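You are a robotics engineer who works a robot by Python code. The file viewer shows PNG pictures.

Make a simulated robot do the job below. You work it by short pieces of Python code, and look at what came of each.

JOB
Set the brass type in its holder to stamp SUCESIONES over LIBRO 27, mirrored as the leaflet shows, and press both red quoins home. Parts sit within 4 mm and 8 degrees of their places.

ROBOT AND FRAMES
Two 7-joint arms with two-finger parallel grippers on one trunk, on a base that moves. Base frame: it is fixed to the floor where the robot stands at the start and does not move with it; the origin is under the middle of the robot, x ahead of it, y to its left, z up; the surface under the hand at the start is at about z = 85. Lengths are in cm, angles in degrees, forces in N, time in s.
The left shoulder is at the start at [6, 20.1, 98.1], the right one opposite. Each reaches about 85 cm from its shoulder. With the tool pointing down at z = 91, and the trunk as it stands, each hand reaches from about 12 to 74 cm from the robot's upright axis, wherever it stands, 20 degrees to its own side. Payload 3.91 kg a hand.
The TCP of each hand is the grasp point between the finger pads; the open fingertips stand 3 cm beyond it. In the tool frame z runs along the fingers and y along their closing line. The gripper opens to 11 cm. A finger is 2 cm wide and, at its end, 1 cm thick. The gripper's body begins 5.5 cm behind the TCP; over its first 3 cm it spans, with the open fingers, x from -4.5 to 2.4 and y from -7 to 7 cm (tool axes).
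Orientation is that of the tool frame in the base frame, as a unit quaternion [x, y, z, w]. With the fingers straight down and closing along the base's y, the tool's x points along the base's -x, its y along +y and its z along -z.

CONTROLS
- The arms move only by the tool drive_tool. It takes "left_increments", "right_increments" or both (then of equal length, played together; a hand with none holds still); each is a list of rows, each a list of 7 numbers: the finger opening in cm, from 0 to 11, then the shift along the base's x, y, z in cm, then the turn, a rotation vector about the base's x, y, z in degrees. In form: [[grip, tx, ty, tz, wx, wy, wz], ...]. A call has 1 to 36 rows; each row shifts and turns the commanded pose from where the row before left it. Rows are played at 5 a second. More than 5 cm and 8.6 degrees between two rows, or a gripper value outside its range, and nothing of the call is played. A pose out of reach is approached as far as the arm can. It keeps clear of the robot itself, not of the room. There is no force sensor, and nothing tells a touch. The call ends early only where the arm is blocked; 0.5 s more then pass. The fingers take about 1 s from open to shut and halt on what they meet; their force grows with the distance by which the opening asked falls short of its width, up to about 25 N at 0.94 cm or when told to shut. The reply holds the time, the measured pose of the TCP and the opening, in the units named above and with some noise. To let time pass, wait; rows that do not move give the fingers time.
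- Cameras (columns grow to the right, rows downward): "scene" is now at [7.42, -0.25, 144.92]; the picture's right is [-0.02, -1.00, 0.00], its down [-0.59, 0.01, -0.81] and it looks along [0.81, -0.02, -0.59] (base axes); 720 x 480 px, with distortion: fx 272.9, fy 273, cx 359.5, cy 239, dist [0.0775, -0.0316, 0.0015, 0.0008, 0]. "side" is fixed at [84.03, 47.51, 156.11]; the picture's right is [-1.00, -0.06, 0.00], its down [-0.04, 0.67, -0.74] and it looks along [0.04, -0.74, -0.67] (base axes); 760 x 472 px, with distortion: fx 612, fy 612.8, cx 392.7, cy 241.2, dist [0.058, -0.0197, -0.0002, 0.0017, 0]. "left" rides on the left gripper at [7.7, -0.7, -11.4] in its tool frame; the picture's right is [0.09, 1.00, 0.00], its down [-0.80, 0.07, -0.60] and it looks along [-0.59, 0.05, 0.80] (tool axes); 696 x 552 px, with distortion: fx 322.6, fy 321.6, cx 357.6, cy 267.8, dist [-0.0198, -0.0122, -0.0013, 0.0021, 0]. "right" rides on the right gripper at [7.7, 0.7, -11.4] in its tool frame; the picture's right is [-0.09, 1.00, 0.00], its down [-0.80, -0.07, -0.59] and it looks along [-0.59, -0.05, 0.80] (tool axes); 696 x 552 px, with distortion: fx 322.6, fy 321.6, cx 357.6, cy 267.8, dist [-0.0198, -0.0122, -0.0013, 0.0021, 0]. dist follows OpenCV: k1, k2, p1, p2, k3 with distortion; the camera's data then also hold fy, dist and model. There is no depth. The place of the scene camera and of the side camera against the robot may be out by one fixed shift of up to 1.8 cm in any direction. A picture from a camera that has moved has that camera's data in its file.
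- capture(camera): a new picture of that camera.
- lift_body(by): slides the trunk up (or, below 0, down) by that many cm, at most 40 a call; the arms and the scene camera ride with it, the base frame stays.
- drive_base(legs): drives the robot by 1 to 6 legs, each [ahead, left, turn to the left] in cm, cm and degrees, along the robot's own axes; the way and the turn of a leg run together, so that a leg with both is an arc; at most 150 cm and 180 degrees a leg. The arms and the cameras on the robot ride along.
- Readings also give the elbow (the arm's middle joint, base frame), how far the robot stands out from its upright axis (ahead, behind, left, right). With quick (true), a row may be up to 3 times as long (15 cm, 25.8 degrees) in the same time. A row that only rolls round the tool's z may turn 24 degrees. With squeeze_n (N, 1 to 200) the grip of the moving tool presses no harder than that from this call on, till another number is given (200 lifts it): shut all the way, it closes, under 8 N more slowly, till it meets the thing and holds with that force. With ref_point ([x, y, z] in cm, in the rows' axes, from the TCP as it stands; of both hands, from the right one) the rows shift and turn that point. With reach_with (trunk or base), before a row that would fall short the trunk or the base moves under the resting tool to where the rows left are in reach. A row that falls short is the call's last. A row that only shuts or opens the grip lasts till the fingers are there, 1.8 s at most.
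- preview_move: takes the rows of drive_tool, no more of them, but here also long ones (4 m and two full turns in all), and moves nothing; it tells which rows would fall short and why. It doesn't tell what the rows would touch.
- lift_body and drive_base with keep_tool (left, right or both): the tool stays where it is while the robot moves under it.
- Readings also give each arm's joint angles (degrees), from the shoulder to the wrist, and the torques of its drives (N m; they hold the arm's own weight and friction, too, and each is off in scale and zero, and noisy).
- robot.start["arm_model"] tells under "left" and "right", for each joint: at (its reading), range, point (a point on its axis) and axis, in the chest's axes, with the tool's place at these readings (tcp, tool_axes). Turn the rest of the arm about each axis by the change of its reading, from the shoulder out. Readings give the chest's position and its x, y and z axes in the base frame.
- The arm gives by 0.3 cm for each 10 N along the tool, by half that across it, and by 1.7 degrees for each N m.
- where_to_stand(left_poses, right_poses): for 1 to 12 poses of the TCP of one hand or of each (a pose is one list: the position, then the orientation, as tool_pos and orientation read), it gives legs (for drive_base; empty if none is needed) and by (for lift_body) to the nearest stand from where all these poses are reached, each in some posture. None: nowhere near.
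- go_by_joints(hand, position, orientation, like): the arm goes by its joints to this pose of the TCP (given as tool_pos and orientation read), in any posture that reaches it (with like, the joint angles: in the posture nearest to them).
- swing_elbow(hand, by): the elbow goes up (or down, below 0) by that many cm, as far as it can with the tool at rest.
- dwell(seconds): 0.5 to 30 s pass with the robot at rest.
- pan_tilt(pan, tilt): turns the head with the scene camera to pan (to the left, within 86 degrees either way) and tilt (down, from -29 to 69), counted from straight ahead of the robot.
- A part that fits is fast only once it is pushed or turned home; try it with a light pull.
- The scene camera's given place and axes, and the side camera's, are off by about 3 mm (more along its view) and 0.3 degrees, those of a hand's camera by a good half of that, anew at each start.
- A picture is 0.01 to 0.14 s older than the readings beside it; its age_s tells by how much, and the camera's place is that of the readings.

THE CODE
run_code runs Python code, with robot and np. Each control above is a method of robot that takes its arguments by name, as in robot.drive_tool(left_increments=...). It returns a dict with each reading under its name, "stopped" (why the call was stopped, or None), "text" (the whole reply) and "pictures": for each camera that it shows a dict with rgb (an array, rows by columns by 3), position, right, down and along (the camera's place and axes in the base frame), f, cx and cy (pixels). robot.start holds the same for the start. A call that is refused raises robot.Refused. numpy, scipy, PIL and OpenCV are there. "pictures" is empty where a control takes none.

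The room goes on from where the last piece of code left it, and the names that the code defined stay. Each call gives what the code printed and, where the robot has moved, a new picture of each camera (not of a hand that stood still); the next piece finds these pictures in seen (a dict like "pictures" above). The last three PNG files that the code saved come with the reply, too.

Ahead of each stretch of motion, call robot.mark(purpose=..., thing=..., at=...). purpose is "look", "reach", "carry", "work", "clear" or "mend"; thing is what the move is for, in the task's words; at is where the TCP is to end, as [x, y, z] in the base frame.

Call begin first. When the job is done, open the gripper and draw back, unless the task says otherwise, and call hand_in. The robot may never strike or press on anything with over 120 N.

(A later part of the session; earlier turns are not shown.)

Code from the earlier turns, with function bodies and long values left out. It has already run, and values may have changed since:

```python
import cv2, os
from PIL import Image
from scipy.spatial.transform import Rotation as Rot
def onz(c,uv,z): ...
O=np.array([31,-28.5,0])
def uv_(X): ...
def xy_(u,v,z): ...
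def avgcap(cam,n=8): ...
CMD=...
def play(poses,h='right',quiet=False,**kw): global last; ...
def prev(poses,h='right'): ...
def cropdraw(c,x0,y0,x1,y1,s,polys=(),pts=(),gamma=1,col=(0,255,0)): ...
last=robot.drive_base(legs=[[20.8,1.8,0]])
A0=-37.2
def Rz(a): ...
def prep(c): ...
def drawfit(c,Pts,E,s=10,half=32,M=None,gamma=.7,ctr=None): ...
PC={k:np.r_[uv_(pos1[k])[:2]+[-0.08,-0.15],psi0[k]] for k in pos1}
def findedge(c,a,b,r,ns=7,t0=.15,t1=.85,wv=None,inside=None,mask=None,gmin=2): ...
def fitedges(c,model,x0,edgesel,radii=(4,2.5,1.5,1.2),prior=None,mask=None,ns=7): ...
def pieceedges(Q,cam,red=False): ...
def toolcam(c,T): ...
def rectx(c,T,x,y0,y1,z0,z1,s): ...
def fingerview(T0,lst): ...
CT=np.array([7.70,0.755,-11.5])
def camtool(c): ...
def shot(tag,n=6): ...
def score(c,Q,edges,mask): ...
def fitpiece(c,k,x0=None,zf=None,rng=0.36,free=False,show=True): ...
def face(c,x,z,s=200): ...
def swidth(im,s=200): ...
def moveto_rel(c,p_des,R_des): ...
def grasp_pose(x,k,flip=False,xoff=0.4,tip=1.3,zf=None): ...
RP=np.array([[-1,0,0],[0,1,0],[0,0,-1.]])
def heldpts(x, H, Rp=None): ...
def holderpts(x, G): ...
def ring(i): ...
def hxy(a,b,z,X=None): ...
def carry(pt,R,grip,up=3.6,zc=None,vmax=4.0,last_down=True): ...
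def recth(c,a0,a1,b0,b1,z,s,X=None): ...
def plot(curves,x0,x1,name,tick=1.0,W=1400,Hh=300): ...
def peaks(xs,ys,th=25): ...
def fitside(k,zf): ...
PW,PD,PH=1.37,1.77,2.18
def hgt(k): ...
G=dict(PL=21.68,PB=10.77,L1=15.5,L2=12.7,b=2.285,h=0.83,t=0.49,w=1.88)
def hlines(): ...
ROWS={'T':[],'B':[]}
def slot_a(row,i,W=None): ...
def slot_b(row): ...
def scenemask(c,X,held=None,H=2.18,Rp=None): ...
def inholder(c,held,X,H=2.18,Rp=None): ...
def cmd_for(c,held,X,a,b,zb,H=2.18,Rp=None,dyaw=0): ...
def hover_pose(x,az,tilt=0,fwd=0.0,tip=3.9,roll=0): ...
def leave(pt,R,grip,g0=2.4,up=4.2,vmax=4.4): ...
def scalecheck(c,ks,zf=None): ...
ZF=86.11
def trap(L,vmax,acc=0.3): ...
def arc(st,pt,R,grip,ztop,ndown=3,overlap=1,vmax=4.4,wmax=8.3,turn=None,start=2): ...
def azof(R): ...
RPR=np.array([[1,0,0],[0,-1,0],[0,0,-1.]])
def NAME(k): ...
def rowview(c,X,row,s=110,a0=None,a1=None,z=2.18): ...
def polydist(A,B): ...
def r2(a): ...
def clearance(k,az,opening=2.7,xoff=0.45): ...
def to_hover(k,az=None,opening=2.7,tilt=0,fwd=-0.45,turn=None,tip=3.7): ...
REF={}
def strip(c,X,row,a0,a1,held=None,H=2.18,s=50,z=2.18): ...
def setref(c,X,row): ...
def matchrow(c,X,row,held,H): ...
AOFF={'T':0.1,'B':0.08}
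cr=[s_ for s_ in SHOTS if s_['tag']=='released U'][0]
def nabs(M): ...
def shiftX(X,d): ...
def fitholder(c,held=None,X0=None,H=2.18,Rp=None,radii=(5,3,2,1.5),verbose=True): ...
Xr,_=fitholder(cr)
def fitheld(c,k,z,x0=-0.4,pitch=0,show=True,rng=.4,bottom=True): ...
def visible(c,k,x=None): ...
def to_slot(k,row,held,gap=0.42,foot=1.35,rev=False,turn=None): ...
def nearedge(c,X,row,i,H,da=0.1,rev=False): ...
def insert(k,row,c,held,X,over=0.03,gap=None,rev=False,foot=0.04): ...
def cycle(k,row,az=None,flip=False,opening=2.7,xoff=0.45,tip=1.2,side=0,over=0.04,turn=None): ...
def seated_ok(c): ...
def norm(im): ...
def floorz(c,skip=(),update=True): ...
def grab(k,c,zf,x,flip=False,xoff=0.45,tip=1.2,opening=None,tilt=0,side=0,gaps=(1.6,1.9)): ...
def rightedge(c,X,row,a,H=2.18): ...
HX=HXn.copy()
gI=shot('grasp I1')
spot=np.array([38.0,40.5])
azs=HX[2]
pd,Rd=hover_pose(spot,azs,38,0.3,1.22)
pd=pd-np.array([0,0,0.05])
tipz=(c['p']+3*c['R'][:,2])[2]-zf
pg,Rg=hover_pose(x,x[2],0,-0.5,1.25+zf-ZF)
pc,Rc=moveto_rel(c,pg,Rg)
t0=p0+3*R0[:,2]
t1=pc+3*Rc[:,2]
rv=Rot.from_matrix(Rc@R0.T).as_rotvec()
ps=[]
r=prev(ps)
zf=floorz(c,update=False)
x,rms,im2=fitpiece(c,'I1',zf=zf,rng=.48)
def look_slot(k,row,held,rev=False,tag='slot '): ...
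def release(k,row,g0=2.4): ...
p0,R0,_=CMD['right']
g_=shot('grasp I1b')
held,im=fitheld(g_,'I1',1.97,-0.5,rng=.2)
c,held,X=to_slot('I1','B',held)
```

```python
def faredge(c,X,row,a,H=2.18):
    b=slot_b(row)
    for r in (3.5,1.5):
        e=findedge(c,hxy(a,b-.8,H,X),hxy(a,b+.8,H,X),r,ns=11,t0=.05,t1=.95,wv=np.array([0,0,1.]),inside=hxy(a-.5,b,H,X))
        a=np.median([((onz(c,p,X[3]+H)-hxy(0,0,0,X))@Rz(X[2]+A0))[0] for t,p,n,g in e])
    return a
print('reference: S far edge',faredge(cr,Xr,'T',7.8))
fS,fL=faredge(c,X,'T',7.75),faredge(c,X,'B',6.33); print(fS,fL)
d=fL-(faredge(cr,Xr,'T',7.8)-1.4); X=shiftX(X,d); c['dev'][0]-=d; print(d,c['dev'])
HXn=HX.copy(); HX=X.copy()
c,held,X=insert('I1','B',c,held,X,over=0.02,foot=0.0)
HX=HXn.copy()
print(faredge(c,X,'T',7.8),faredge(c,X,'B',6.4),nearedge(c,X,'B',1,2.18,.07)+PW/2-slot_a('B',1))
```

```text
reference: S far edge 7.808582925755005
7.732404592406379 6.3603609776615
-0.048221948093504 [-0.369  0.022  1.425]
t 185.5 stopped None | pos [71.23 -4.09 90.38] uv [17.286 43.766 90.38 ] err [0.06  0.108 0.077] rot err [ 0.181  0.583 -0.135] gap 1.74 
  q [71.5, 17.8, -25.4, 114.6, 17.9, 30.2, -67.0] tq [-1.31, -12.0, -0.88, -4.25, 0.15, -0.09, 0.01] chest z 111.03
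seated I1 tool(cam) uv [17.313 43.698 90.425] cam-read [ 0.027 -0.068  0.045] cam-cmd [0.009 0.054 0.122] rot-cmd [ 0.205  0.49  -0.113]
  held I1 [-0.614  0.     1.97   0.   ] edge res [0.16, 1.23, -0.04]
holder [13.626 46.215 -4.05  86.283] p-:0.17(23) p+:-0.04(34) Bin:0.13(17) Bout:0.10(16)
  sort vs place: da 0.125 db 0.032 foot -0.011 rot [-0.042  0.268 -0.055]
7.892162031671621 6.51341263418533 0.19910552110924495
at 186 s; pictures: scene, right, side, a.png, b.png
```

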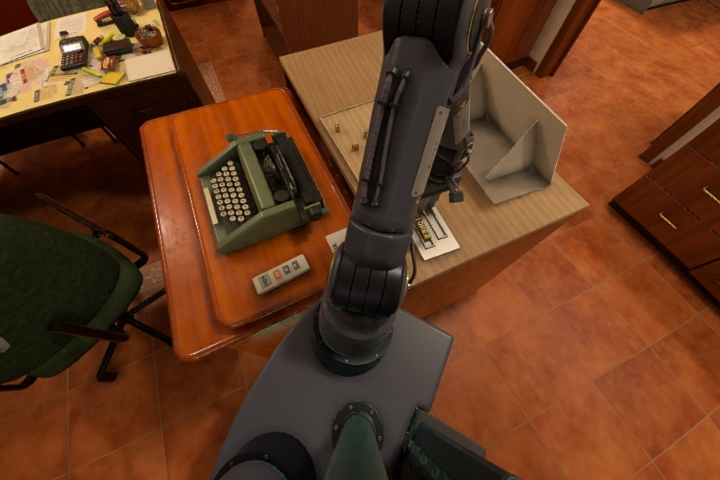

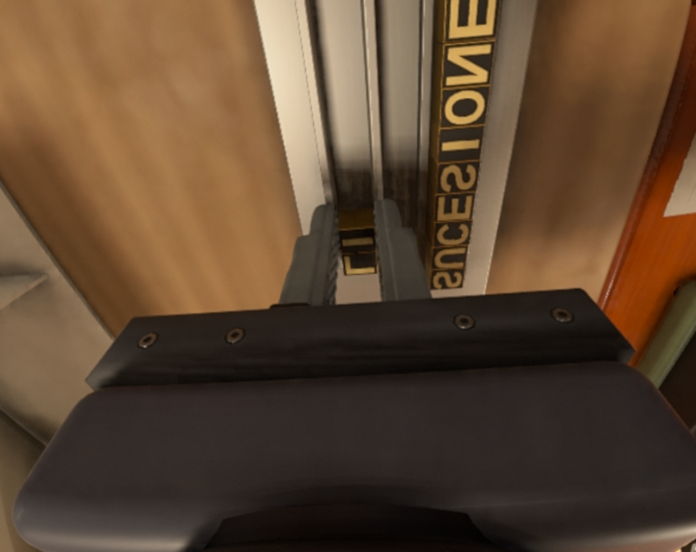

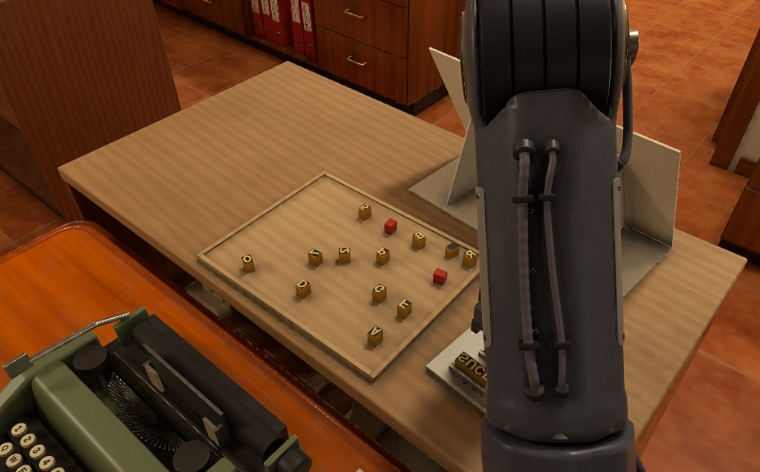

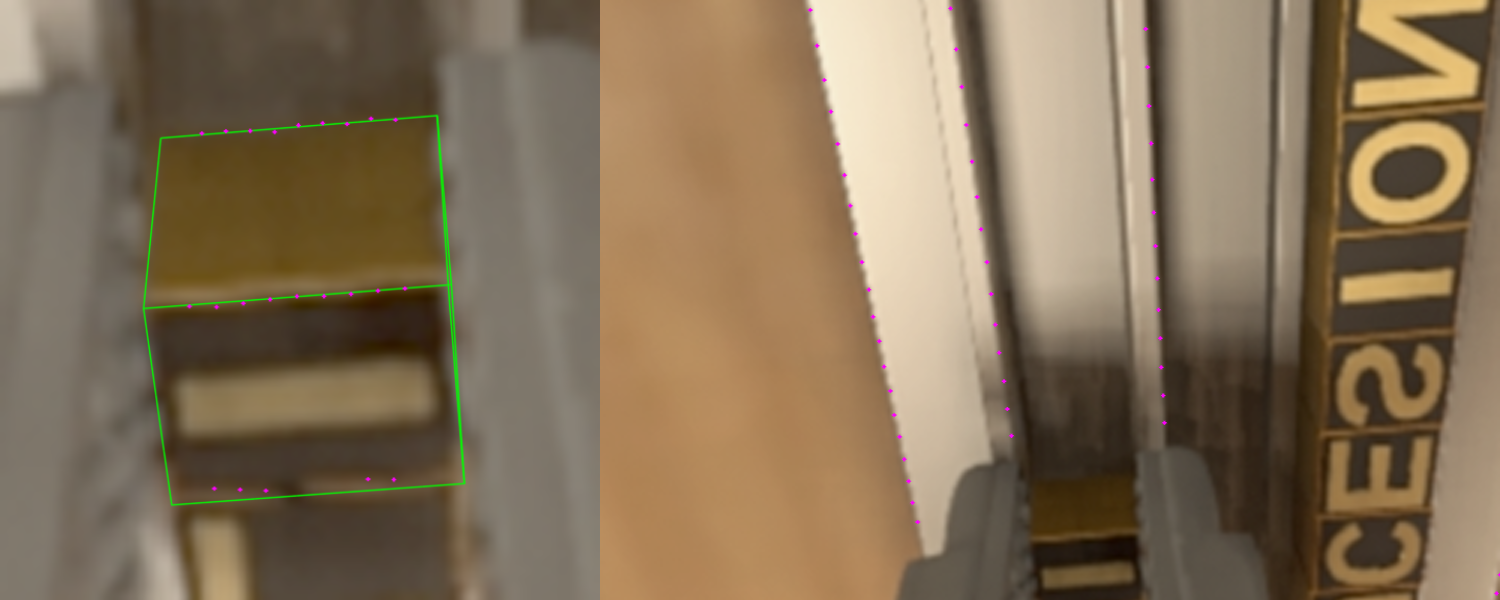

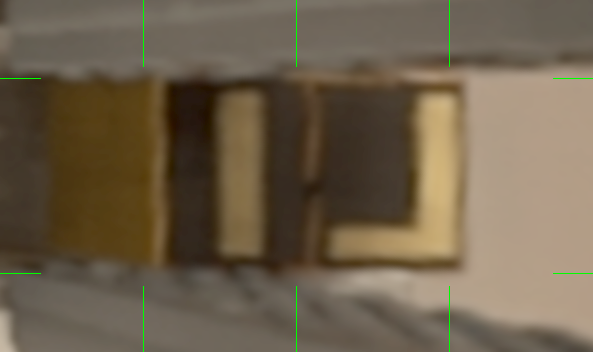

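```python
p0,R0,_=CMD['right']; robot.mark(purpose='clear',thing=NAME('I1'),at=[float(a) for a in p0+[0,0,3.5]])
play([(p0,R0,2.4)],quiet=True); c=shot('released I1'); ROWS['B'].append('I1'); X,M=fitholder(c)
X=shiftX(X,faredge(c,X,'B',6.45)-6.409); setref(c,X,'B'); c['X']=X
rvI=rowview(c,X,'B',a0=slot_a('B',1)-2)
AOFF['B']=.5*(AOFF['B']+0.07)
def cycle(k,row,flip=False,opening=2.7,xoff=0.47,tip=1.2,side=0,over=0.02,turn=None):
    c,zf,x,rms=to_hover(k,az=(PC[k][2]+(180 if flip else 0)),opening=opening,fwd=-xoff); hv=np.array(Image.open('b.png'))
    globals().update(c=c,zf=zf,x=x)
    cl=clearance(k,x[2]+(180 if flip else 0),opening,xoff); print('  clearance',cl)
    assert rms<0.6 and all(d>0.18 for _,d in cl),'fit'
    held,im=grab(k,c,zf,x,flip=flip,xoff=xoff,tip=tip,side=side); globals().update(held=held)
    Image.fromarray(np.hstack([hv,cv2.resize(im,(350,350))])).save('d.png')
    assert held[0]<-0.27,'fingers would stand out'
    c,held,X=to_slot(k,row,held,turn=turn); globals().update(c=c,held=held,X=X)
    assert abs(c['dev'][1])<0.5 and -0.9<c['dev'][0]<-0.1 and np.abs(c['rot']).max()<2
    c,held,X=insert(k,row,c,held,X,over=over,foot=0.0)
    globals().update(c=c,held=held,X=X)
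    assert seated_ok(c),'seat'
    a0=AOFF[row]; release(k,row); AOFF[row]=max(AOFF[row]*.5+(a0-.01)*.5,a0-.03)
    a=np.array(Image.open('c.png')); d=np.array(Image.open('d.png')); out=np.zeros((702,max(a.shape[1],700),3),np.uint8); out[:350,:700]=d; out[350:,:a.shape[1]]=a
    for n in 'abcd': os.remove(n+'.png')
    Image.fromarray(out).save('e.png')
cycle('B','B')
```

```text
released I1 tool(cam) uv [17.382 43.811 90.379] cam-read [-0.022  0.068  0.019] cam-cmd [0.078 0.167 0.076] rot-cmd [ 0.192  0.131 -0.103]
holder [13.68  46.288 -3.991 86.24 ] p-:0.16(22) p+:-0.04(34) Bin:0.16(16) Bout:0.06(16)
  row end: sort 1 is 0.066 right of its nominal place
t 191.0 stopped None | pos [ 83.7  -27.06  92.67] uv [41.107 33.009 92.67 ] err [ 0.055  0.063 -0.07 ] rot err [0.107 0.041 0.133] gap 2.66 
  q [61.9, 49.2, -42.2, 49.5, 31.6, 69.9, 44.9] tq [-2.08, -19.83, -2.68, -5.2, -0.02, -0.02, -0.06] chest z 111.03
hover B tool(cam) uv [41.107 33.113 92.728] cam-read [0.001 0.103 0.058] cam-cmd [ 0.006  0.187 -0.012] rot-cmd [ 0.071 -0.061  0.153]
  drop P 0.35
  floor z 86.16 +-0.04 prior 86.12 -> 86.15 ['5?', 'R'] res [0. 0.]
  B [ 41.026  32.758 -99.301] rms 0.24 moved [0.061 0.265 1.179]
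  clearance []
  grasp shift [-0.005  0.109 -2.38 ] turn 1.0
t 193.5 stopped None | pos [ 83.67 -26.94  90.35] uv [41.01  33.087 90.35 ] err [-0.037  0.093 -0.01 ] rot err [ 0.072 -0.06  -0.169] gap 1.76 
  q [62.3, 51.1, -41.3, 50.1, 32.0, 67.3, 43.8] tq [-2.46, -19.87, -2.85, -4.87, -0.06, 0.0, -0.03] chest z 111.03
grasp B tool(cam) uv [41.191 33.247 90.394] cam-read [0.181 0.161 0.044] cam-cmd [0.095 0.212 0.034] rot-cmd [ 0.025 -0.061 -0.132]
  drop P 0.46
  floor z 86.27 +-0.08 prior 86.12 -> 86.17 ['Q2', 'Q1', '5?'] res [0.02 0.01 0.02]
  TCP above face 2.05 2.02
  held B [-0.361  0.     2.037  0.   ] edge res [-0.11, 0.23, 0.42]
t 197.4 stopped None | pos [70.26 -3.17 91.83] uv [15.957 43.913 91.83 ] err [ 0.226 -0.003  0.033] rot err [ 0.121  0.322 -0.341] gap 1.72 
  q [70.8, 14.5, -27.7, 116.5, 16.6, 31.6, -67.6] tq [0.01, -12.2, -1.11, -3.28, 0.02, -0.05, -0.02] chest z 111.01
slot B tool(cam) uv [15.947 43.827 91.912] cam-read [-0.01  -0.086  0.082] cam-cmd [0.171 0.049 0.115] rot-cmd [ 0.114  0.4   -0.122]
  held B [-0.365  0.     2.037  0.   ] edge res [0.06, 0.45, 0.41]
holder [13.668 46.125 -3.956 86.298] p-:-0.01(25) p+:0.04(37) Bin:-0.02(18) Bout:0.03(18)
  row match 0.040 (0.95), end features 0
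  sort vs place: da -0.200 db 0.142 foot 1.395 rot [-0.178  0.376 -0.206]
t 199.1 stopped None | pos [70.16 -3.25 90.64] uv [15.926 43.788 90.64 ] err [0.069 0.166 0.24 ] rot err [-0.008  0.078 -0.078] gap 1.72 
  q [73.2, 16.9, -25.8, 116.0, 20.1, 30.1, -71.4] tq [0.29, -10.93, -0.76, -4.2, 0.17, -0.48, -0.07] chest z 110.94
seated B tool(cam) uv [16.066 43.714 90.585] cam-read [ 0.14  -0.074 -0.055] cam-cmd [0.095 0.099 0.185] rot-cmd [ 0.182  0.166 -0.031]
  held B [-0.38   0.     2.037  0.   ] edge res [-0.05, None, -0.06]
holder [13.675 46.22  -4.153 86.248] p-:-0.03(23) p+:-0.01(34) Bin:-0.08(17) Bout:0.07(16)
  row match 0.104 (0.96), end features 0
  sort vs place: da -0.096 db -0.032 foot 0.121 rot [ 0.207 -0.131  0.287]
released B tool(cam) uv [16.002 43.589 90.377] cam-read [-0.025 -0.    -0.173] cam-cmd [ 0.031 -0.026 -0.023] rot-cmd [ 0.327 -0.001  0.073]
holder [13.677 46.248 -4.043 86.236] p-:0.08(22) p+:-0.04(34) Bin:-0.01(17) Bout:0.15(16)
  row match -0.070 (0.94), end features 0
  row end: sort 2 is 0.045 right of its nominal place
at 200 s; pictures: scene, right, side, e.png
```

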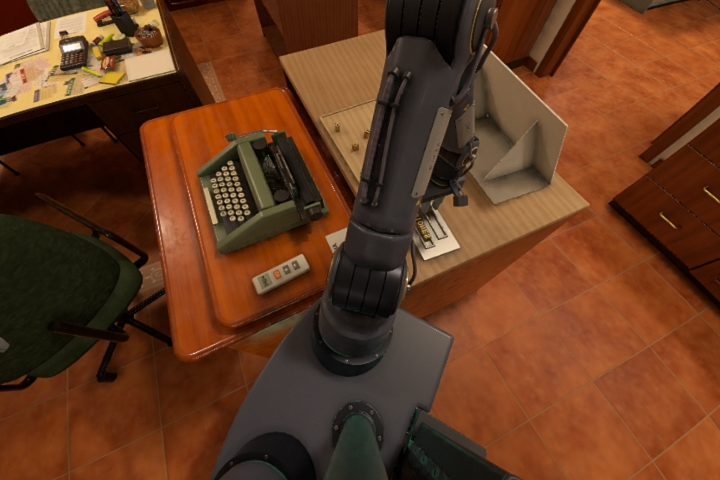

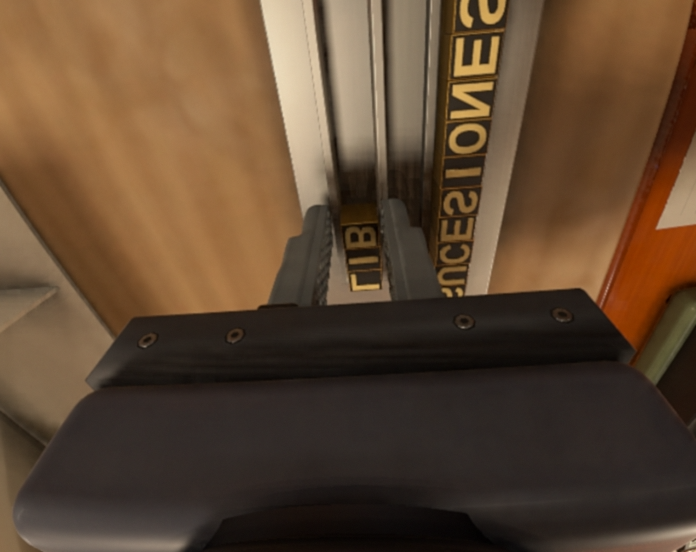

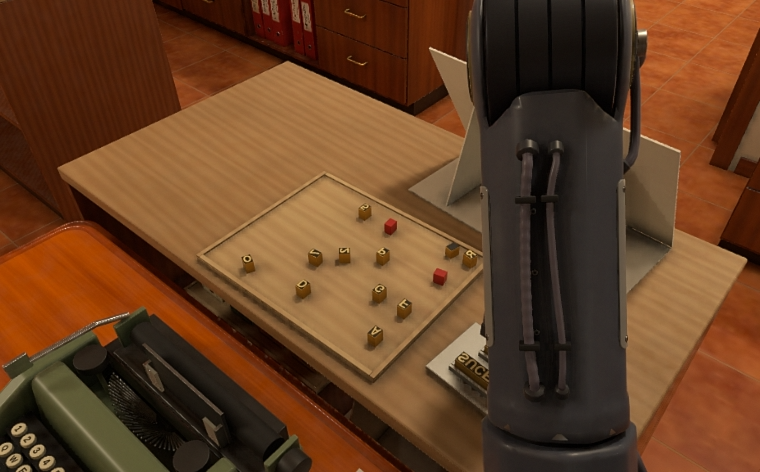

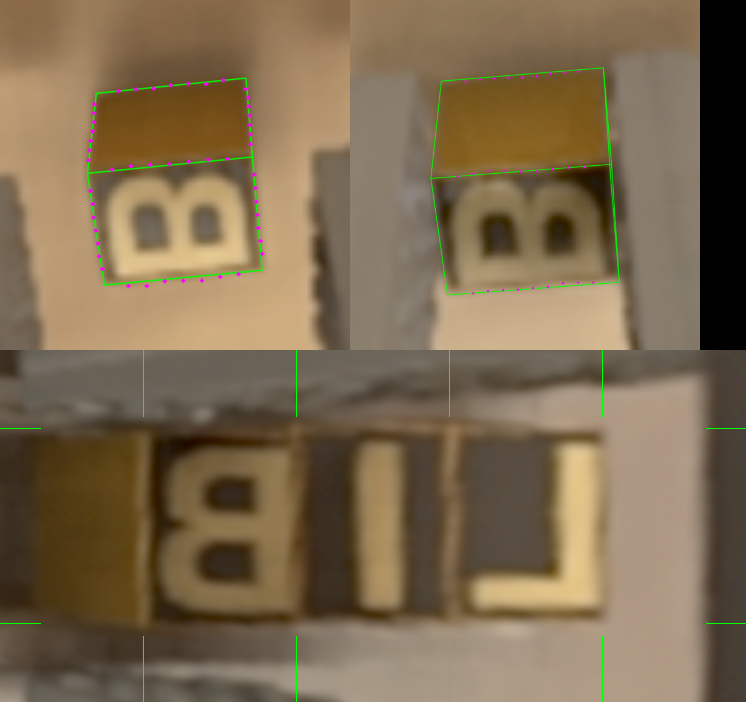

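```python
print(ROWS,AOFF,CMD['right'])
print(PC)
for cam in ['scene','side','right']:
    c_=robot.capture(camera=cam)
    from PIL import Image
    Image.fromarray(c_['pictures'][cam]['rgb']).save(cam+'_now.png')
```

```text
{'T': ['S2', 'U', 'C', 'E2', 'S3', 'I2', 'O1', 'N', 'E1', 'S1'], 'B': ['L', 'I1', 'B']} {'T': np.float64(-0.004234788388426836), 'B': np.float64(0.05131867886533352)} [array([70.091, -3.416, 90.4  ]), array([[-0.754,  0.657,  0.007],
       [ 0.657,  0.754, -0.002],
       [-0.007,  0.003, -1.   ]]), 2.4]
{'I1': array([38.147, 40.566, -4.427]), 'U': array([ 42.565,  52.434, -61.551]), 'L': array([ 55.181,  36.521, 154.516]), '5?': array([ 52.779,  33.189, 181.26 ]), 'I2': array([50.415, 38.577, -0.992]), 'E1': array([ 47.216,  36.631, -16.253]), 'Q2': array([46.84 , 32.896,  6.208]), 'B': array([ 41.026,  32.758, -99.301]), 'sp': array([ 35.35 ,  30.831, -13.839]), 'R': array([ 32.001,  30.832, -98.74 ]), 'E2': array([ 64.734,  52.423, 176.947]), 'O1': array([55.976, 47.245, 61.682]), 'O2': array([58.016, 54.516, 66.939]), '7': array([ 51.027,  46.64 , -82.078]), '2': array([ 47.806,  43.207, -46.41 ]), 'P': array([42.981, 39.372,  2.052]), 'C': array([ 42.387,  42.747, -74.793]), 'Q1': array([ 33.151,  36.845, -77.797]), 'N': array([ 51.66 ,  52.747, -69.919]), 'D': array([47.352, 52.74 ,  1.34 ]), 'S1': array([ 40.611,  46.984, -36.304]), 'G': array([37.878, 46.028,  0.462]), 'S2': array([36.276, 42.836, -7.121]), 'F': array([33.157, 45.866,  1.611]), 'S3': array([  37.076,   55.354, -133.411]), 'A': array([33.082, 52.433,  1.161])}
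at 200 s; pictures: scene_now.png, side_now.png, right_now.png
```

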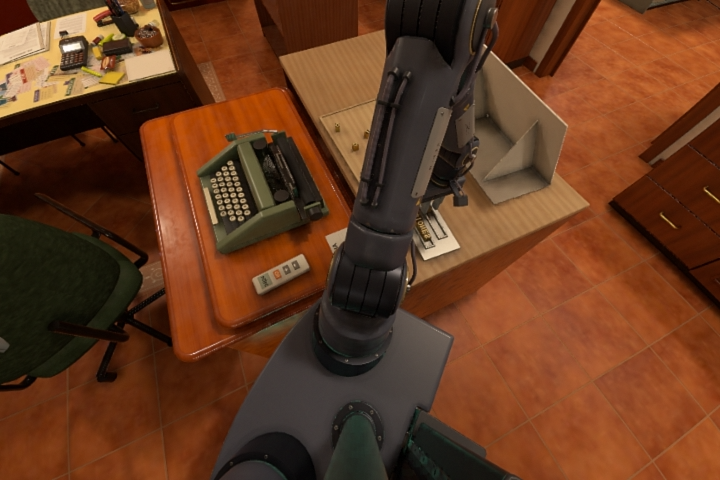

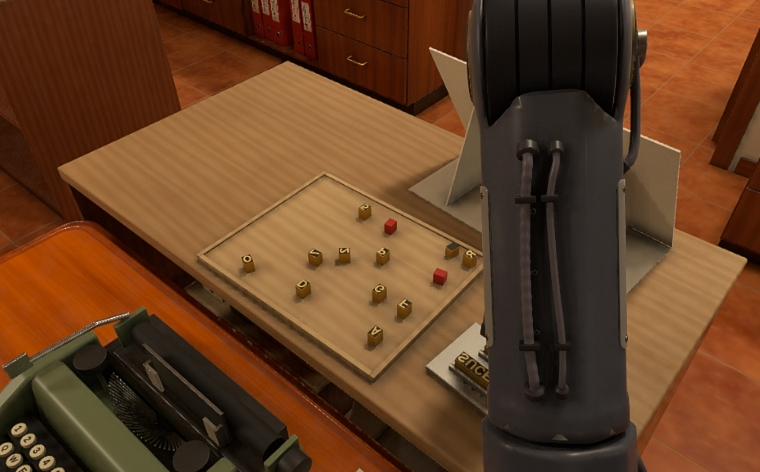

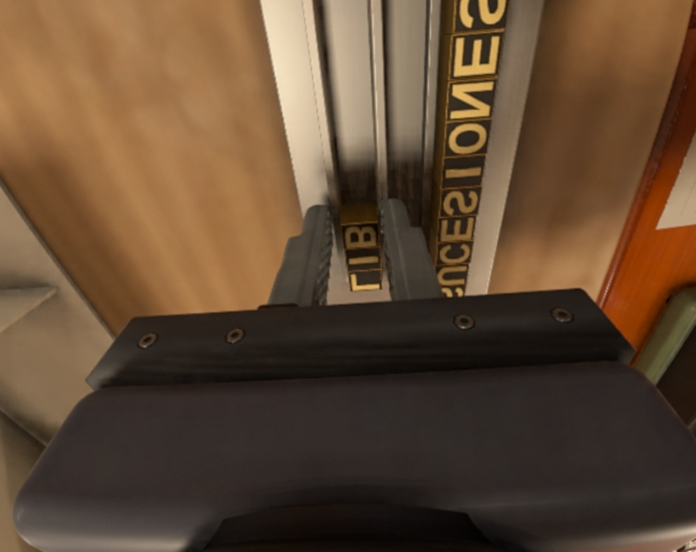

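```python
for op in (2.7,2.5,2.4):
    for sd in (0,):
        print(op,clearance('R',PC['R'][2],op,0.47))
print(last['right_joint_angles'] if 'right_joint_angles' in last else last.keys())
```

```text
2.7 [('sp', np.float64(0.08))]
2.5 [('sp', np.float64(0.18))]
2.4 [('sp', np.float64(0.23))]
dict_keys(['stopped', 'text', 't', 'left_tool_pos', 'left_orientation', 'left_finger_gap', 'left_joint angles', 'left_joint torques', 'left_elbow', 'right_tool_pos', 'right_orientation', 'right_finger_gap', 'right_joint angles', 'right_joint torques', 'right_elbow', "right joints allow a turn about the tool's z of", 'trunk travel left (down, up)', 'robot x, y, heading', 'stands out', 'chest position', 'chest axes', 'head pan, tilt', 'pictures'])
at 200 s; pictures: none, as the robot has not moved
```

```python
k='R'
c,zf,x,rms=to_hover(k,az=PC[k][2],opening=2.4,fwd=-0.47)
xs,rs,ims=fitpiece(c,'sp',zf=zf); print('sp',xs,rs,PC['sp'])
Image.fromarray(ims).save('a.png')
print(clearance(k,x[2],2.4,0.47))
```

```text
t 203.5 stopped None | pos [ 75.74 -22.97  92.79] uv [32.293 31.455 92.79 ] err [0.25  0.046 0.05 ] rot err [ 0.298 -0.127  0.245] gap 2.4 
  q [63.9, 41.2, -43.4, 67.3, 32.7, 62.2, 30.3] tq [-1.39, -18.12, -3.01, -4.79, 0.03, -0.06, -0.06] chest z 111.0
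hover R tool(cam) uv [32.404 31.549 92.709] cam-read [ 0.111  0.095 -0.081] cam-cmd [ 0.282  0.282 -0.031] rot-cmd [ 0.309 -0.241  0.304]
  floor z 86.15 +-0.13 prior 86.05 -> 86.07 ['Q1', 'Q2'] res [0. 0.]
  R [ 32.231  31.012 -99.187] rms 0.16 moved [ 0.23   0.18  -0.447]
sp [ 35.666  31.04  -14.076] 0.3670896486838288 [ 35.35   30.831 -13.839]
[('sp', np.float64(0.04))]
at 204 s; pictures: scene, right, side, b.png, a.png
```

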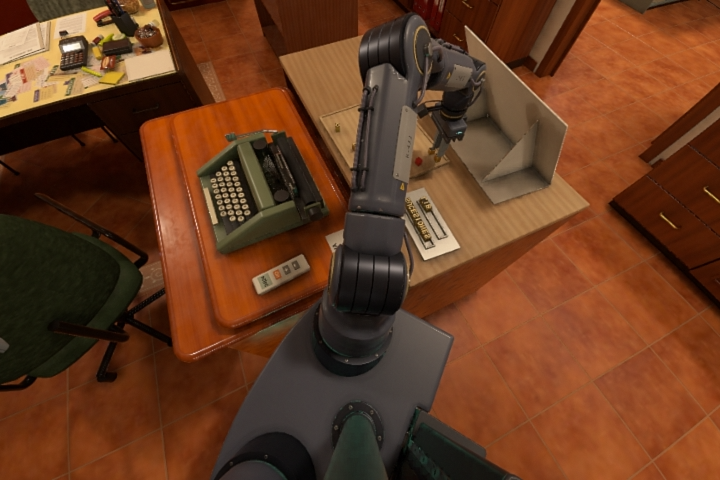

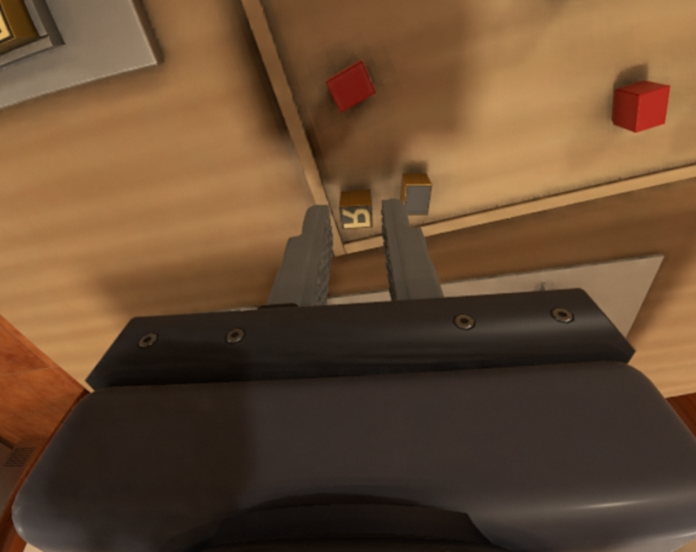

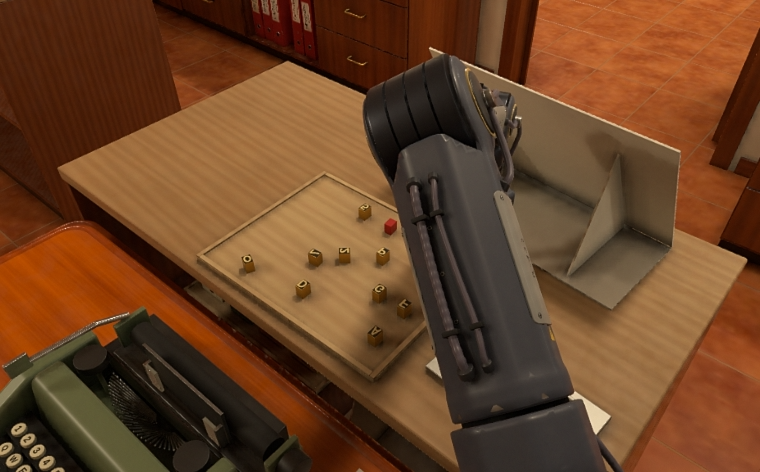

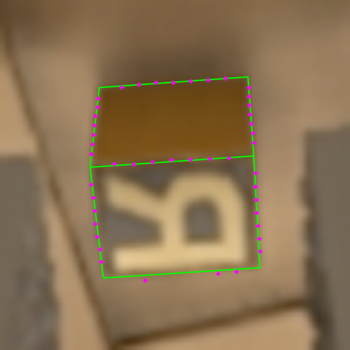

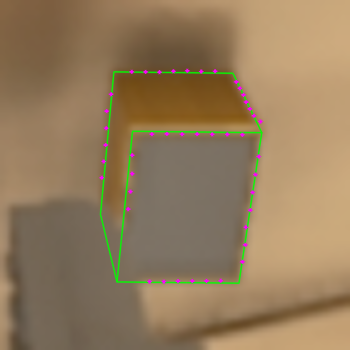

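```python
PC['sp']=xs
print(clearance(k,x[2],2.4,0.47))
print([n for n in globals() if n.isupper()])
im=c['rgb']; Image.fromarray(cv2.resize((255*(im[120:290,260:470]/255.)**.7).astype(np.uint8),None,fx=5,fy=5,interpolation=cv2.INTER_CUBIC)).save('a.png')
s_=avgcap('side',8); Image.fromarray(cv2.resize(s_['rgb'][330:400,330:430],None,fx=9,fy=9,interpolation=cv2.INTER_CUBIC)).save('b.png')
Image.fromarray(cv2.resize(s_['rgb'][160:210,290:370],None,fx=10,fy=10,interpolation=cv2.INTER_CUBIC)).save('c.png')
```

```text
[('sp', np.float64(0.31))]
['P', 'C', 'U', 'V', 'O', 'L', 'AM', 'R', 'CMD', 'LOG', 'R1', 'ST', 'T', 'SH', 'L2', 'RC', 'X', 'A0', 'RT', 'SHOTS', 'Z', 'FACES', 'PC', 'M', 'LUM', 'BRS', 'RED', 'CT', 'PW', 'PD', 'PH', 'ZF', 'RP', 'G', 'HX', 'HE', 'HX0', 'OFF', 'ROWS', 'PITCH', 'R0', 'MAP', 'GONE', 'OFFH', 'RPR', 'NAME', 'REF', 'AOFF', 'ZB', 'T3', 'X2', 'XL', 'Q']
at 204 s; pictures: a.png, b.png, c.png
```

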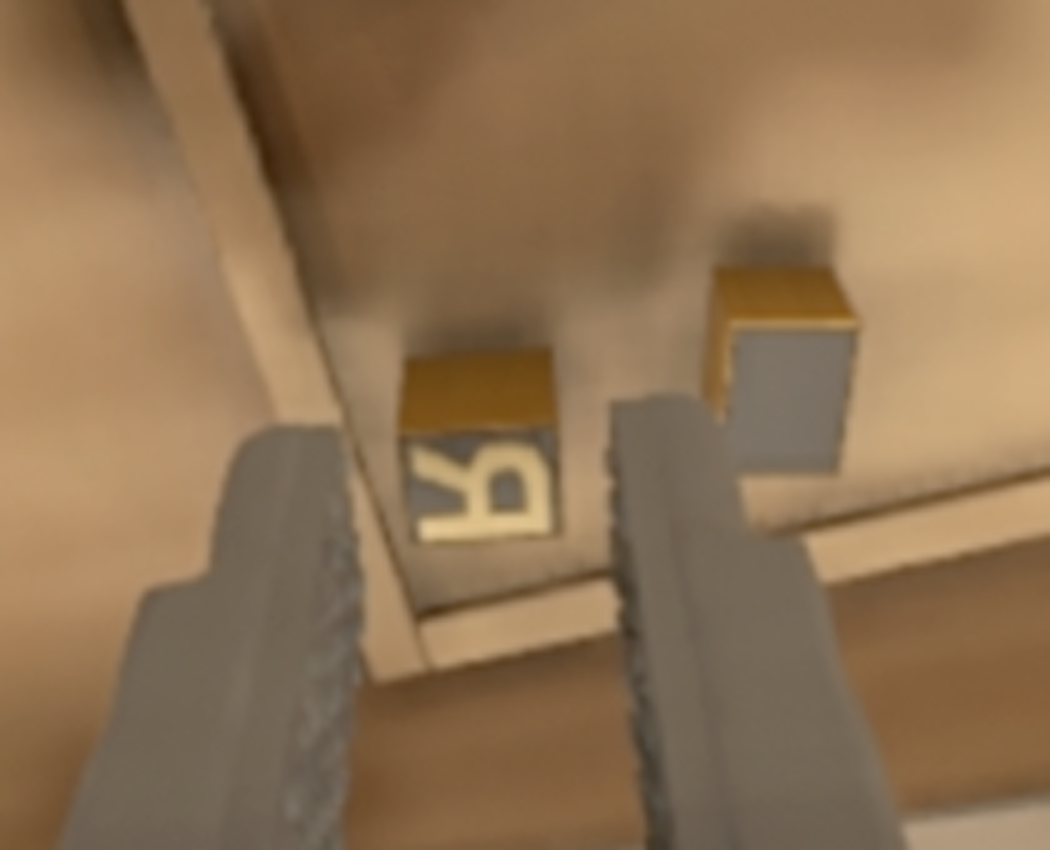

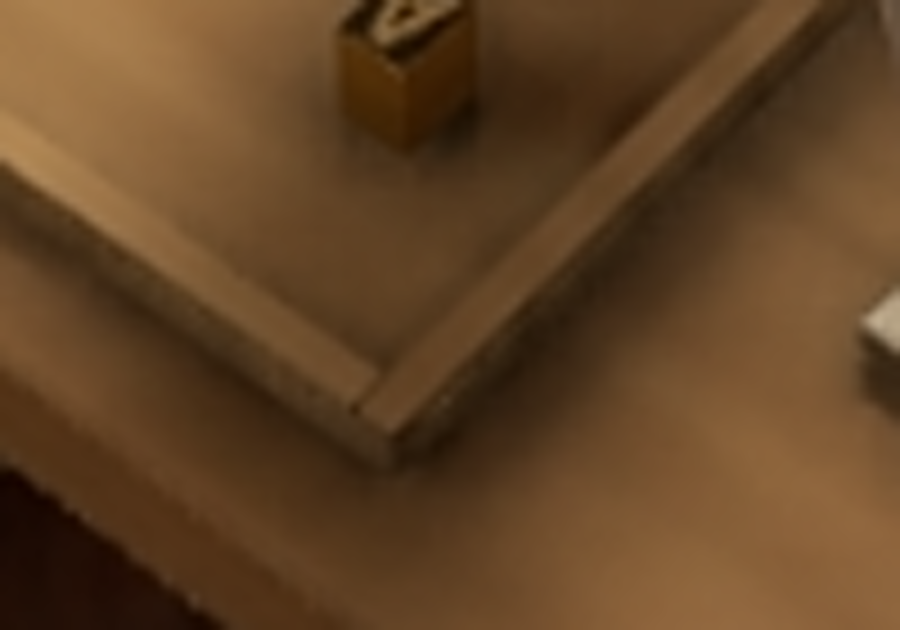

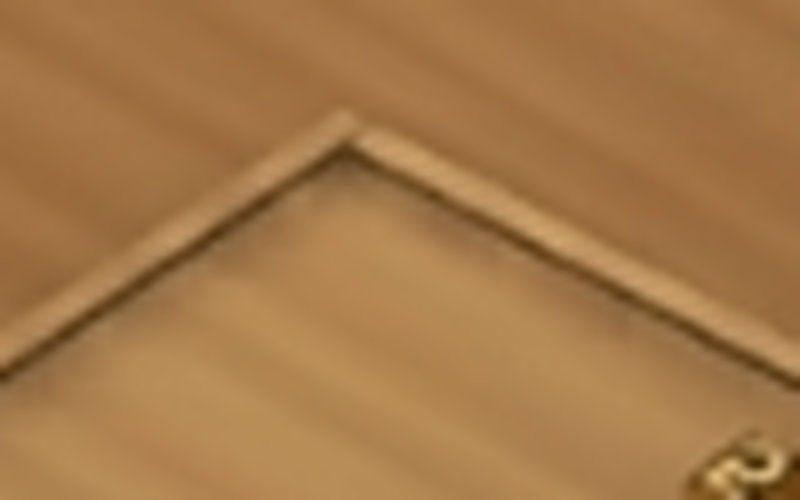

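```python
def finish(k,row,c,zf,x,flip=False,xoff=0.47,tip=1.2,side=0,over=0.02,turn=None):
    held,im=grab(k,c,zf,x,flip=flip,xoff=xoff,tip=tip,side=side); globals().update(held=held)
    Image.fromarray(im).save('d.png')
    assert held[0]<-0.27,'fingers would stand out'
    c,held,X=to_slot(k,row,held,turn=turn); globals().update(c=c,held=held,X=X)
    assert abs(c['dev'][1])<0.5 and -0.9<c['dev'][0]<-0.1 and np.abs(c['rot']).max()<2
    c,held,X=insert(k,row,c,held,X,over=over,foot=0.0)
    globals().update(c=c,held=held,X=X)
    assert seated_ok(c),'seat'
    a0=AOFF[row]; release(k,row); AOFF[row]=max(AOFF[row]*.5+(a0-.01)*.5,a0-.03)
finish('R','B',c,zf,x)
print(ROWS,AOFF)
```

```text
grasp shift [-0.098 -0.073 -2.44 ] turn -0.8
t 205.8 stopped None | pos [ 75.61 -22.94  90.41] uv [32.172 31.4   90.41 ] err [0.242 0.075 0.11 ] rot err [-0.076  0.096 -0.239] gap 1.73 
  q [64.4, 43.3, -42.6, 68.2, 33.9, 58.7, 30.7] tq [-1.72, -18.12, -3.43, -4.53, -0.06, -0.01, -0.01] chest z 111.0
grasp R tool(cam) uv [32.155 31.355 90.318] cam-read [-0.016 -0.045 -0.092] cam-cmd [0.131 0.161 0.017] rot-cmd [-0.212  0.075 -0.185]
  floor z 86.16 +-0.10 prior 86.05 -> 86.07 ['Q1', 'sp', 'Q2'] res [0.05 0.07 0.03]
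  TCP above face 2.06 2.02
  held R [-0.379  0.     2.048  0.   ] edge res [-0.03, 0.1, 0.15]
t 209.8 stopped None | pos [69.1  -2.19 91.97] uv [14.441 43.992 91.97 ] err [0.137 0.038 0.162] rot err [ 0.269  0.389 -0.087] gap 1.73 
  q [72.2, 13.9, -28.4, 118.1, 18.1, 30.9, -71.4] tq [0.22, -10.62, -1.01, -3.21, 0.06, -0.07, -0.06] chest z 110.95
slot R tool(cam) uv [14.474 43.948 91.858] cam-read [ 0.034 -0.044 -0.112] cam-cmd [0.12 0.07 0.05] rot-cmd [0.135 0.419 0.126]
  held R [-0.394  0.     2.048  0.   ] edge res [0.05, 0.0, 0.12]
holder [13.674 46.207 -3.997 86.167] p-:-0.10(25) p+:0.04(37) Tin:-1.01(2) Tout:0.23(2) Bin:-0.08(15) Bout:0.02(15) BstopL:-0.00(6)
  row match 0.048 (0.97), end features 6
  sort vs place: da -0.249 db 0.082 foot 1.460 rot [-0.175  0.404  0.083]
t 211.4 stopped None | pos [69.12 -2.41 90.63] uv [14.59  43.829 90.63 ] err [0.024 0.051 0.285] rot err [0.201 0.271 0.104] gap 1.73 
  q [74.5, 16.4, -26.4, 117.9, 21.9, 29.0, -74.9] tq [-0.77, -10.76, -1.15, -3.36, -0.01, -0.01, 0.03] chest z 110.95
seated R tool(cam) uv [14.565 43.927 90.563] cam-read [-0.024  0.098 -0.067] cam-cmd [-0.036  0.153  0.218] rot-cmd [0.056 0.144 0.111]
  held R [-0.4    0.     2.048  0.   ] edge res [0.03, None, -0.07]
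holder [13.622 46.296 -4.12  86.263] p-:-0.06(24) p+:0.00(35) Tin:-0.87(2) Tout:0.46(1) Bin:-0.02(14) Bout:0.07(14) BstopL:0.00(6)
  row match 0.062 (0.97), end features 6
  sort vs place: da -0.077 db -0.005 foot 0.074 rot [ 0.122 -0.259  0.107]
released R tool(cam) uv [14.668 43.861 90.373] cam-read [ 0.106  0.028 -0.107] cam-cmd [0.066 0.087 0.028] rot-cmd [0.316 0.301 0.141]
holder [13.732 46.233 -4.128 86.17 ] p-:0.05(22) p+:-0.02(34) Tin:-0.70(2) Tout:0.27(1) Bin:0.01(14) Bout:0.19(14) BstopL:-0.00(6)
  row match 0.044 (0.97), end features 6
  row end: sort 3 is 0.056 right of its nominal place
{'T': ['S2', 'U', 'C', 'E2', 'S3', 'I2', 'O1', 'N', 'E1', 'S1'], 'B': ['L', 'I1', 'B', 'R']} {'T': np.float64(-0.004234788388426836), 'B': np.float64(0.04883457614850942)}
at 213 s; pictures: scene, right, side, a.png, b.png, c.png
```

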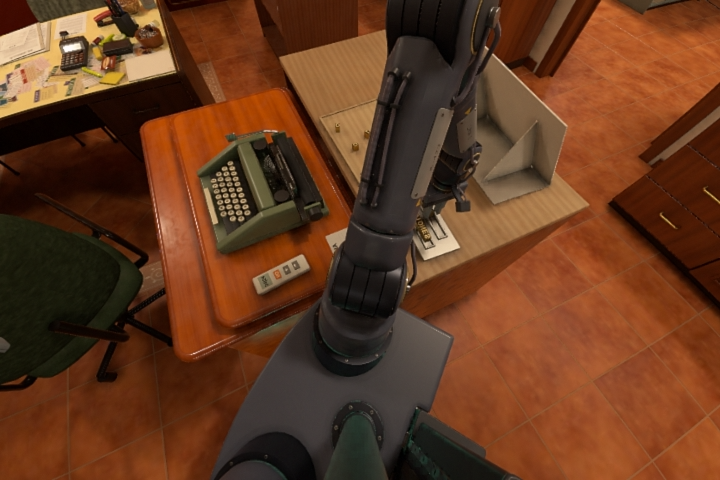

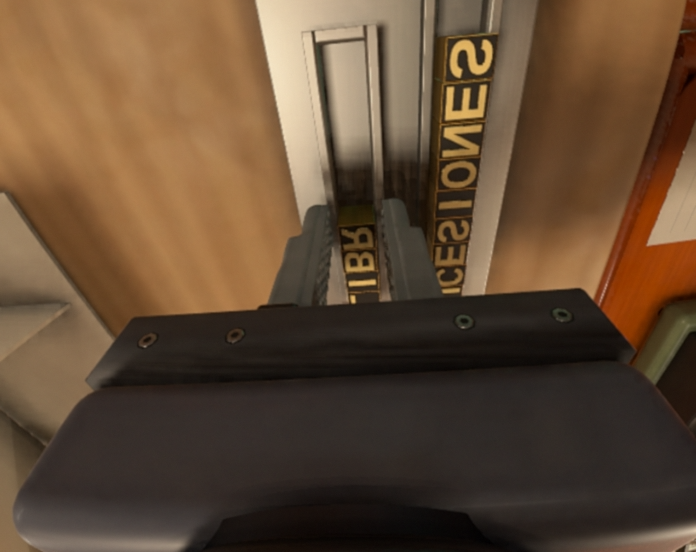

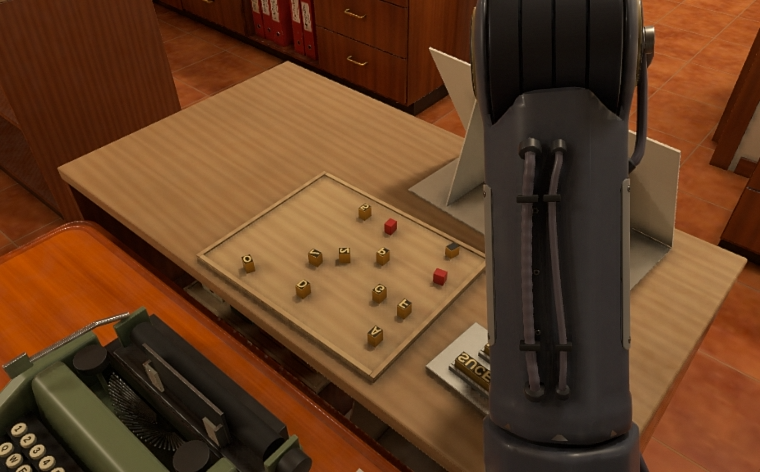

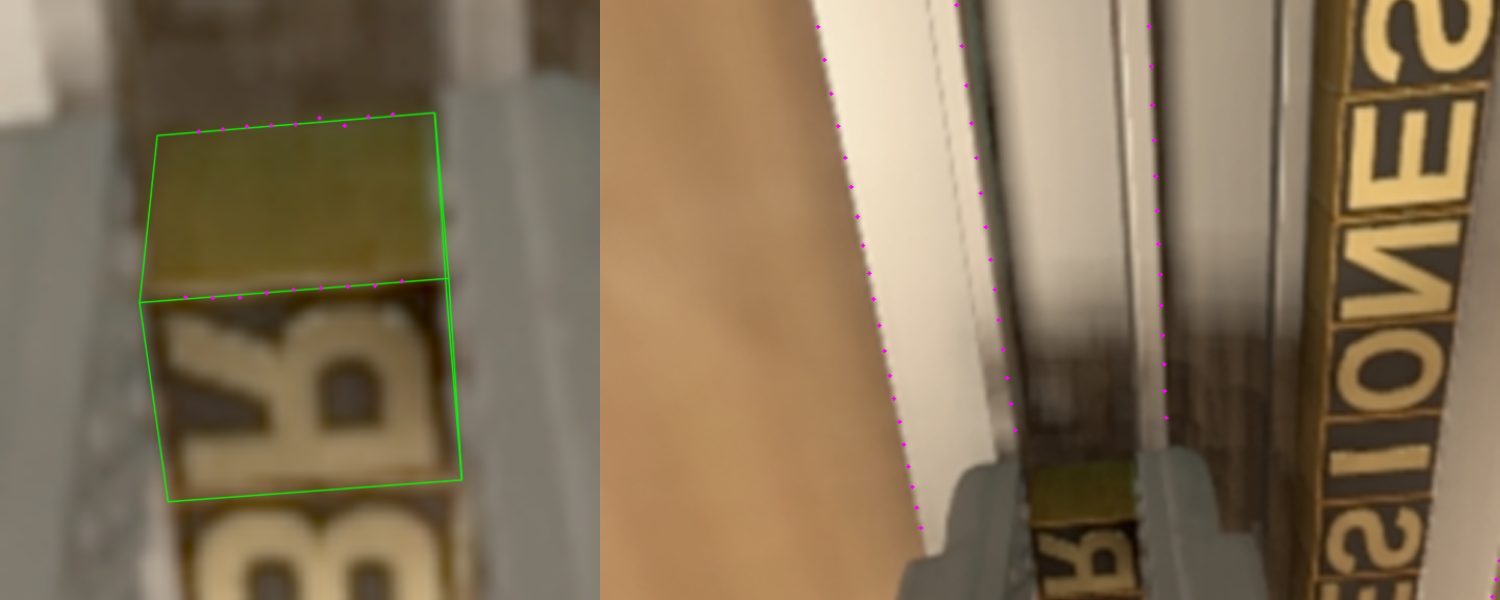

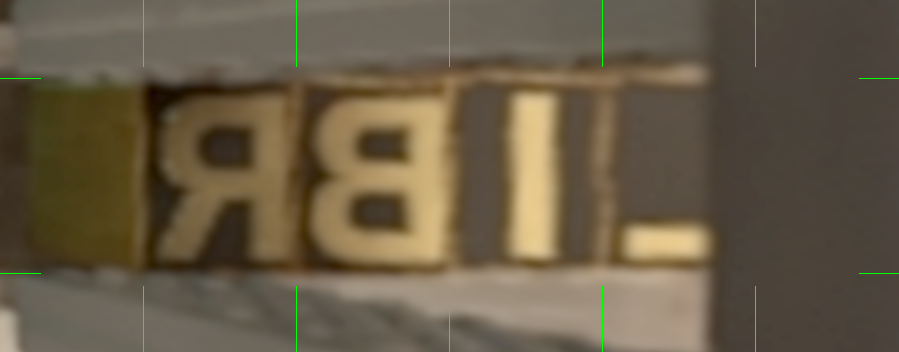

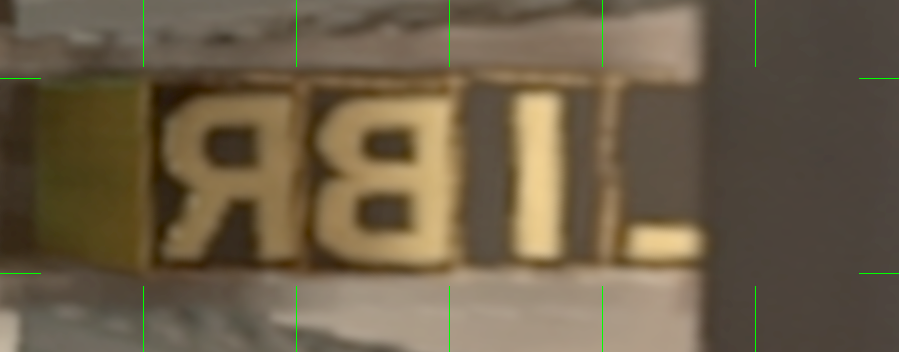

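```python
cycle('O2','B'); print(ROWS,AOFF)
```

```text
t 216.5 stopped None | pos [109.91 -20.48  92.82] uv [58.005 54.097 92.82 ] err [ 0.125 -0.04   0.08 ] rot err [0.133 0.391 0.168] gap 2.67 
  q [49.8, 59.6, -10.5, 25.6, -2.8, 79.0, -83.4] tq [-4.88, -21.55, -0.25, -6.37, -0.02, -0.08, 0.04] chest z 111.27
hover O2 tool(cam) uv [58.052 54.276 92.903] cam-read [0.047 0.179 0.083] cam-cmd [0.171 0.223 0.163] rot-cmd [0.015 0.305 0.062]
  floor z from the readings 86.14
  O2 [58.104 54.439 67.775] rms 0.27 moved [ 0.089 -0.077  0.835]
  clearance []
  grasp shift [-0.125 -0.273 -2.567] turn 0.8
t 218.9 stopped None | pos [109.74 -20.73  90.18] uv [58.021 53.795 90.18 ] err [ 0.22  -0.149  0.007] rot err [0.091 0.446 0.118] gap 1.74 
  q [50.9, 61.6, -10.2, 26.1, -2.7, 76.1, -84.5] tq [-4.55, -20.56, -0.19, -6.53, 0.03, 0.02, 0.02] chest z 111.27
grasp O2 tool(cam) uv [57.947 53.696 90.156] cam-read [-0.074 -0.099 -0.024] cam-cmd [ 0.191 -0.084 -0.018] rot-cmd [-0.02   0.574  0.023]
  floor z from the readings 86.08
  TCP above face 1.89 2.02
  held O2 [-0.667  0.     1.937  0.   ] edge res [0.06, 0.22, 0.02]
t 222.8 stopped None | pos [67.89 -1.13 91.81] uv [12.836 44.105 91.81 ] err [ 0.191 -0.01   0.113] rot err [0.081 0.215 0.021] gap 1.73 
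  q [74.4, 13.3, -28.6, 120.1, 20.6, 29.8, -76.3] tq [0.57, -10.7, -1.07, -3.71, 0.06, -0.07, -0.06] chest z 111.09
slot O2 tool(cam) uv [12.846 44.132 91.791] cam-read [ 0.01   0.028 -0.019] cam-cmd [0.168 0.135 0.094] rot-cmd [-0.001  0.099  0.325]
  held O2 [-0.658  0.     1.937  0.   ] edge res [-0.07, 0.37, 0.24]
holder [13.678 46.256 -3.938 86.232] p-:-0.11(26) p+:0.01(37) Tin:-0.83(3) Tout:0.38(4) TstopL:-0.39(6) Bin:-0.10(11) Bout:0.06(11) BstopL:0.51(6)
  row match 0.016 (0.97), end features 12
  sort vs place: da -0.188 db 0.110 foot 1.441 rot [-0.066  0.074  0.222]
t 224.3 stopped None | pos [67.83 -1.25 90.39] uv [12.861 43.973 90.39 ] err [0.048 0.088 0.135] rot err [ 0.08   0.313 -0.119] gap 1.73 
  q [76.0, 16.1, -27.1, 119.8, 23.6, 27.9, -78.3] tq [-0.41, -10.94, -1.35, -3.34, -0.07, 0.05, 0.03] chest z 111.09
seated O2 tool(cam) uv [12.948 43.919 90.306] cam-read [ 0.087 -0.054 -0.084] cam-cmd [0.073 0.045 0.05 ] rot-cmd [0.088 0.269 0.009]
  held O2 [-0.66   0.     1.937  0.   ] edge res [0.07, 0.3, -0.01]
holder [13.692 46.172 -4.06  86.199] p-:-0.07(23) p+:-0.02(34) Tin:-0.74(3) Tout:0.30(4) TstopL:-0.38(6) Bin:-0.04(10) Bout:0.06(10) BstopL:0.49(6)
  row match 0.014 (0.95), end features 12
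  sort vs place: da -0.087 db -0.019 foot -0.013 rot [-0.046  0.187 -0.193]
released O2 tool(cam) uv [12.933 43.883 90.309] cam-read [ 0.084 -0.055 -0.091] cam-cmd [0.057 0.01  0.053] rot-cmd [0.127 0.304 0.042]
holder [13.675 46.186 -4.08  86.205] p-:-0.07(22) p+:-0.03(34) Tin:-0.87(3) Tout:0.41(4) TstopL:-0.37(6) Bin:-0.09(11) Bout:0.10(10) BstopL:0.47(6)
  row match 0.012 (0.96), end features 12
  row end: sort 4 is -0.012 right of its nominal place
{'T': ['S2', 'U', 'C', 'E2', 'S3', 'I2', 'O1', 'N', 'E1', 'S1'], 'B': ['L', 'I1', 'B', 'R', 'O2']} {'T': np.float64(-0.004234788388426836), 'B': np.float64(0.01883457614850942)}
at 225 s; pictures: scene, right, side, e.png
```

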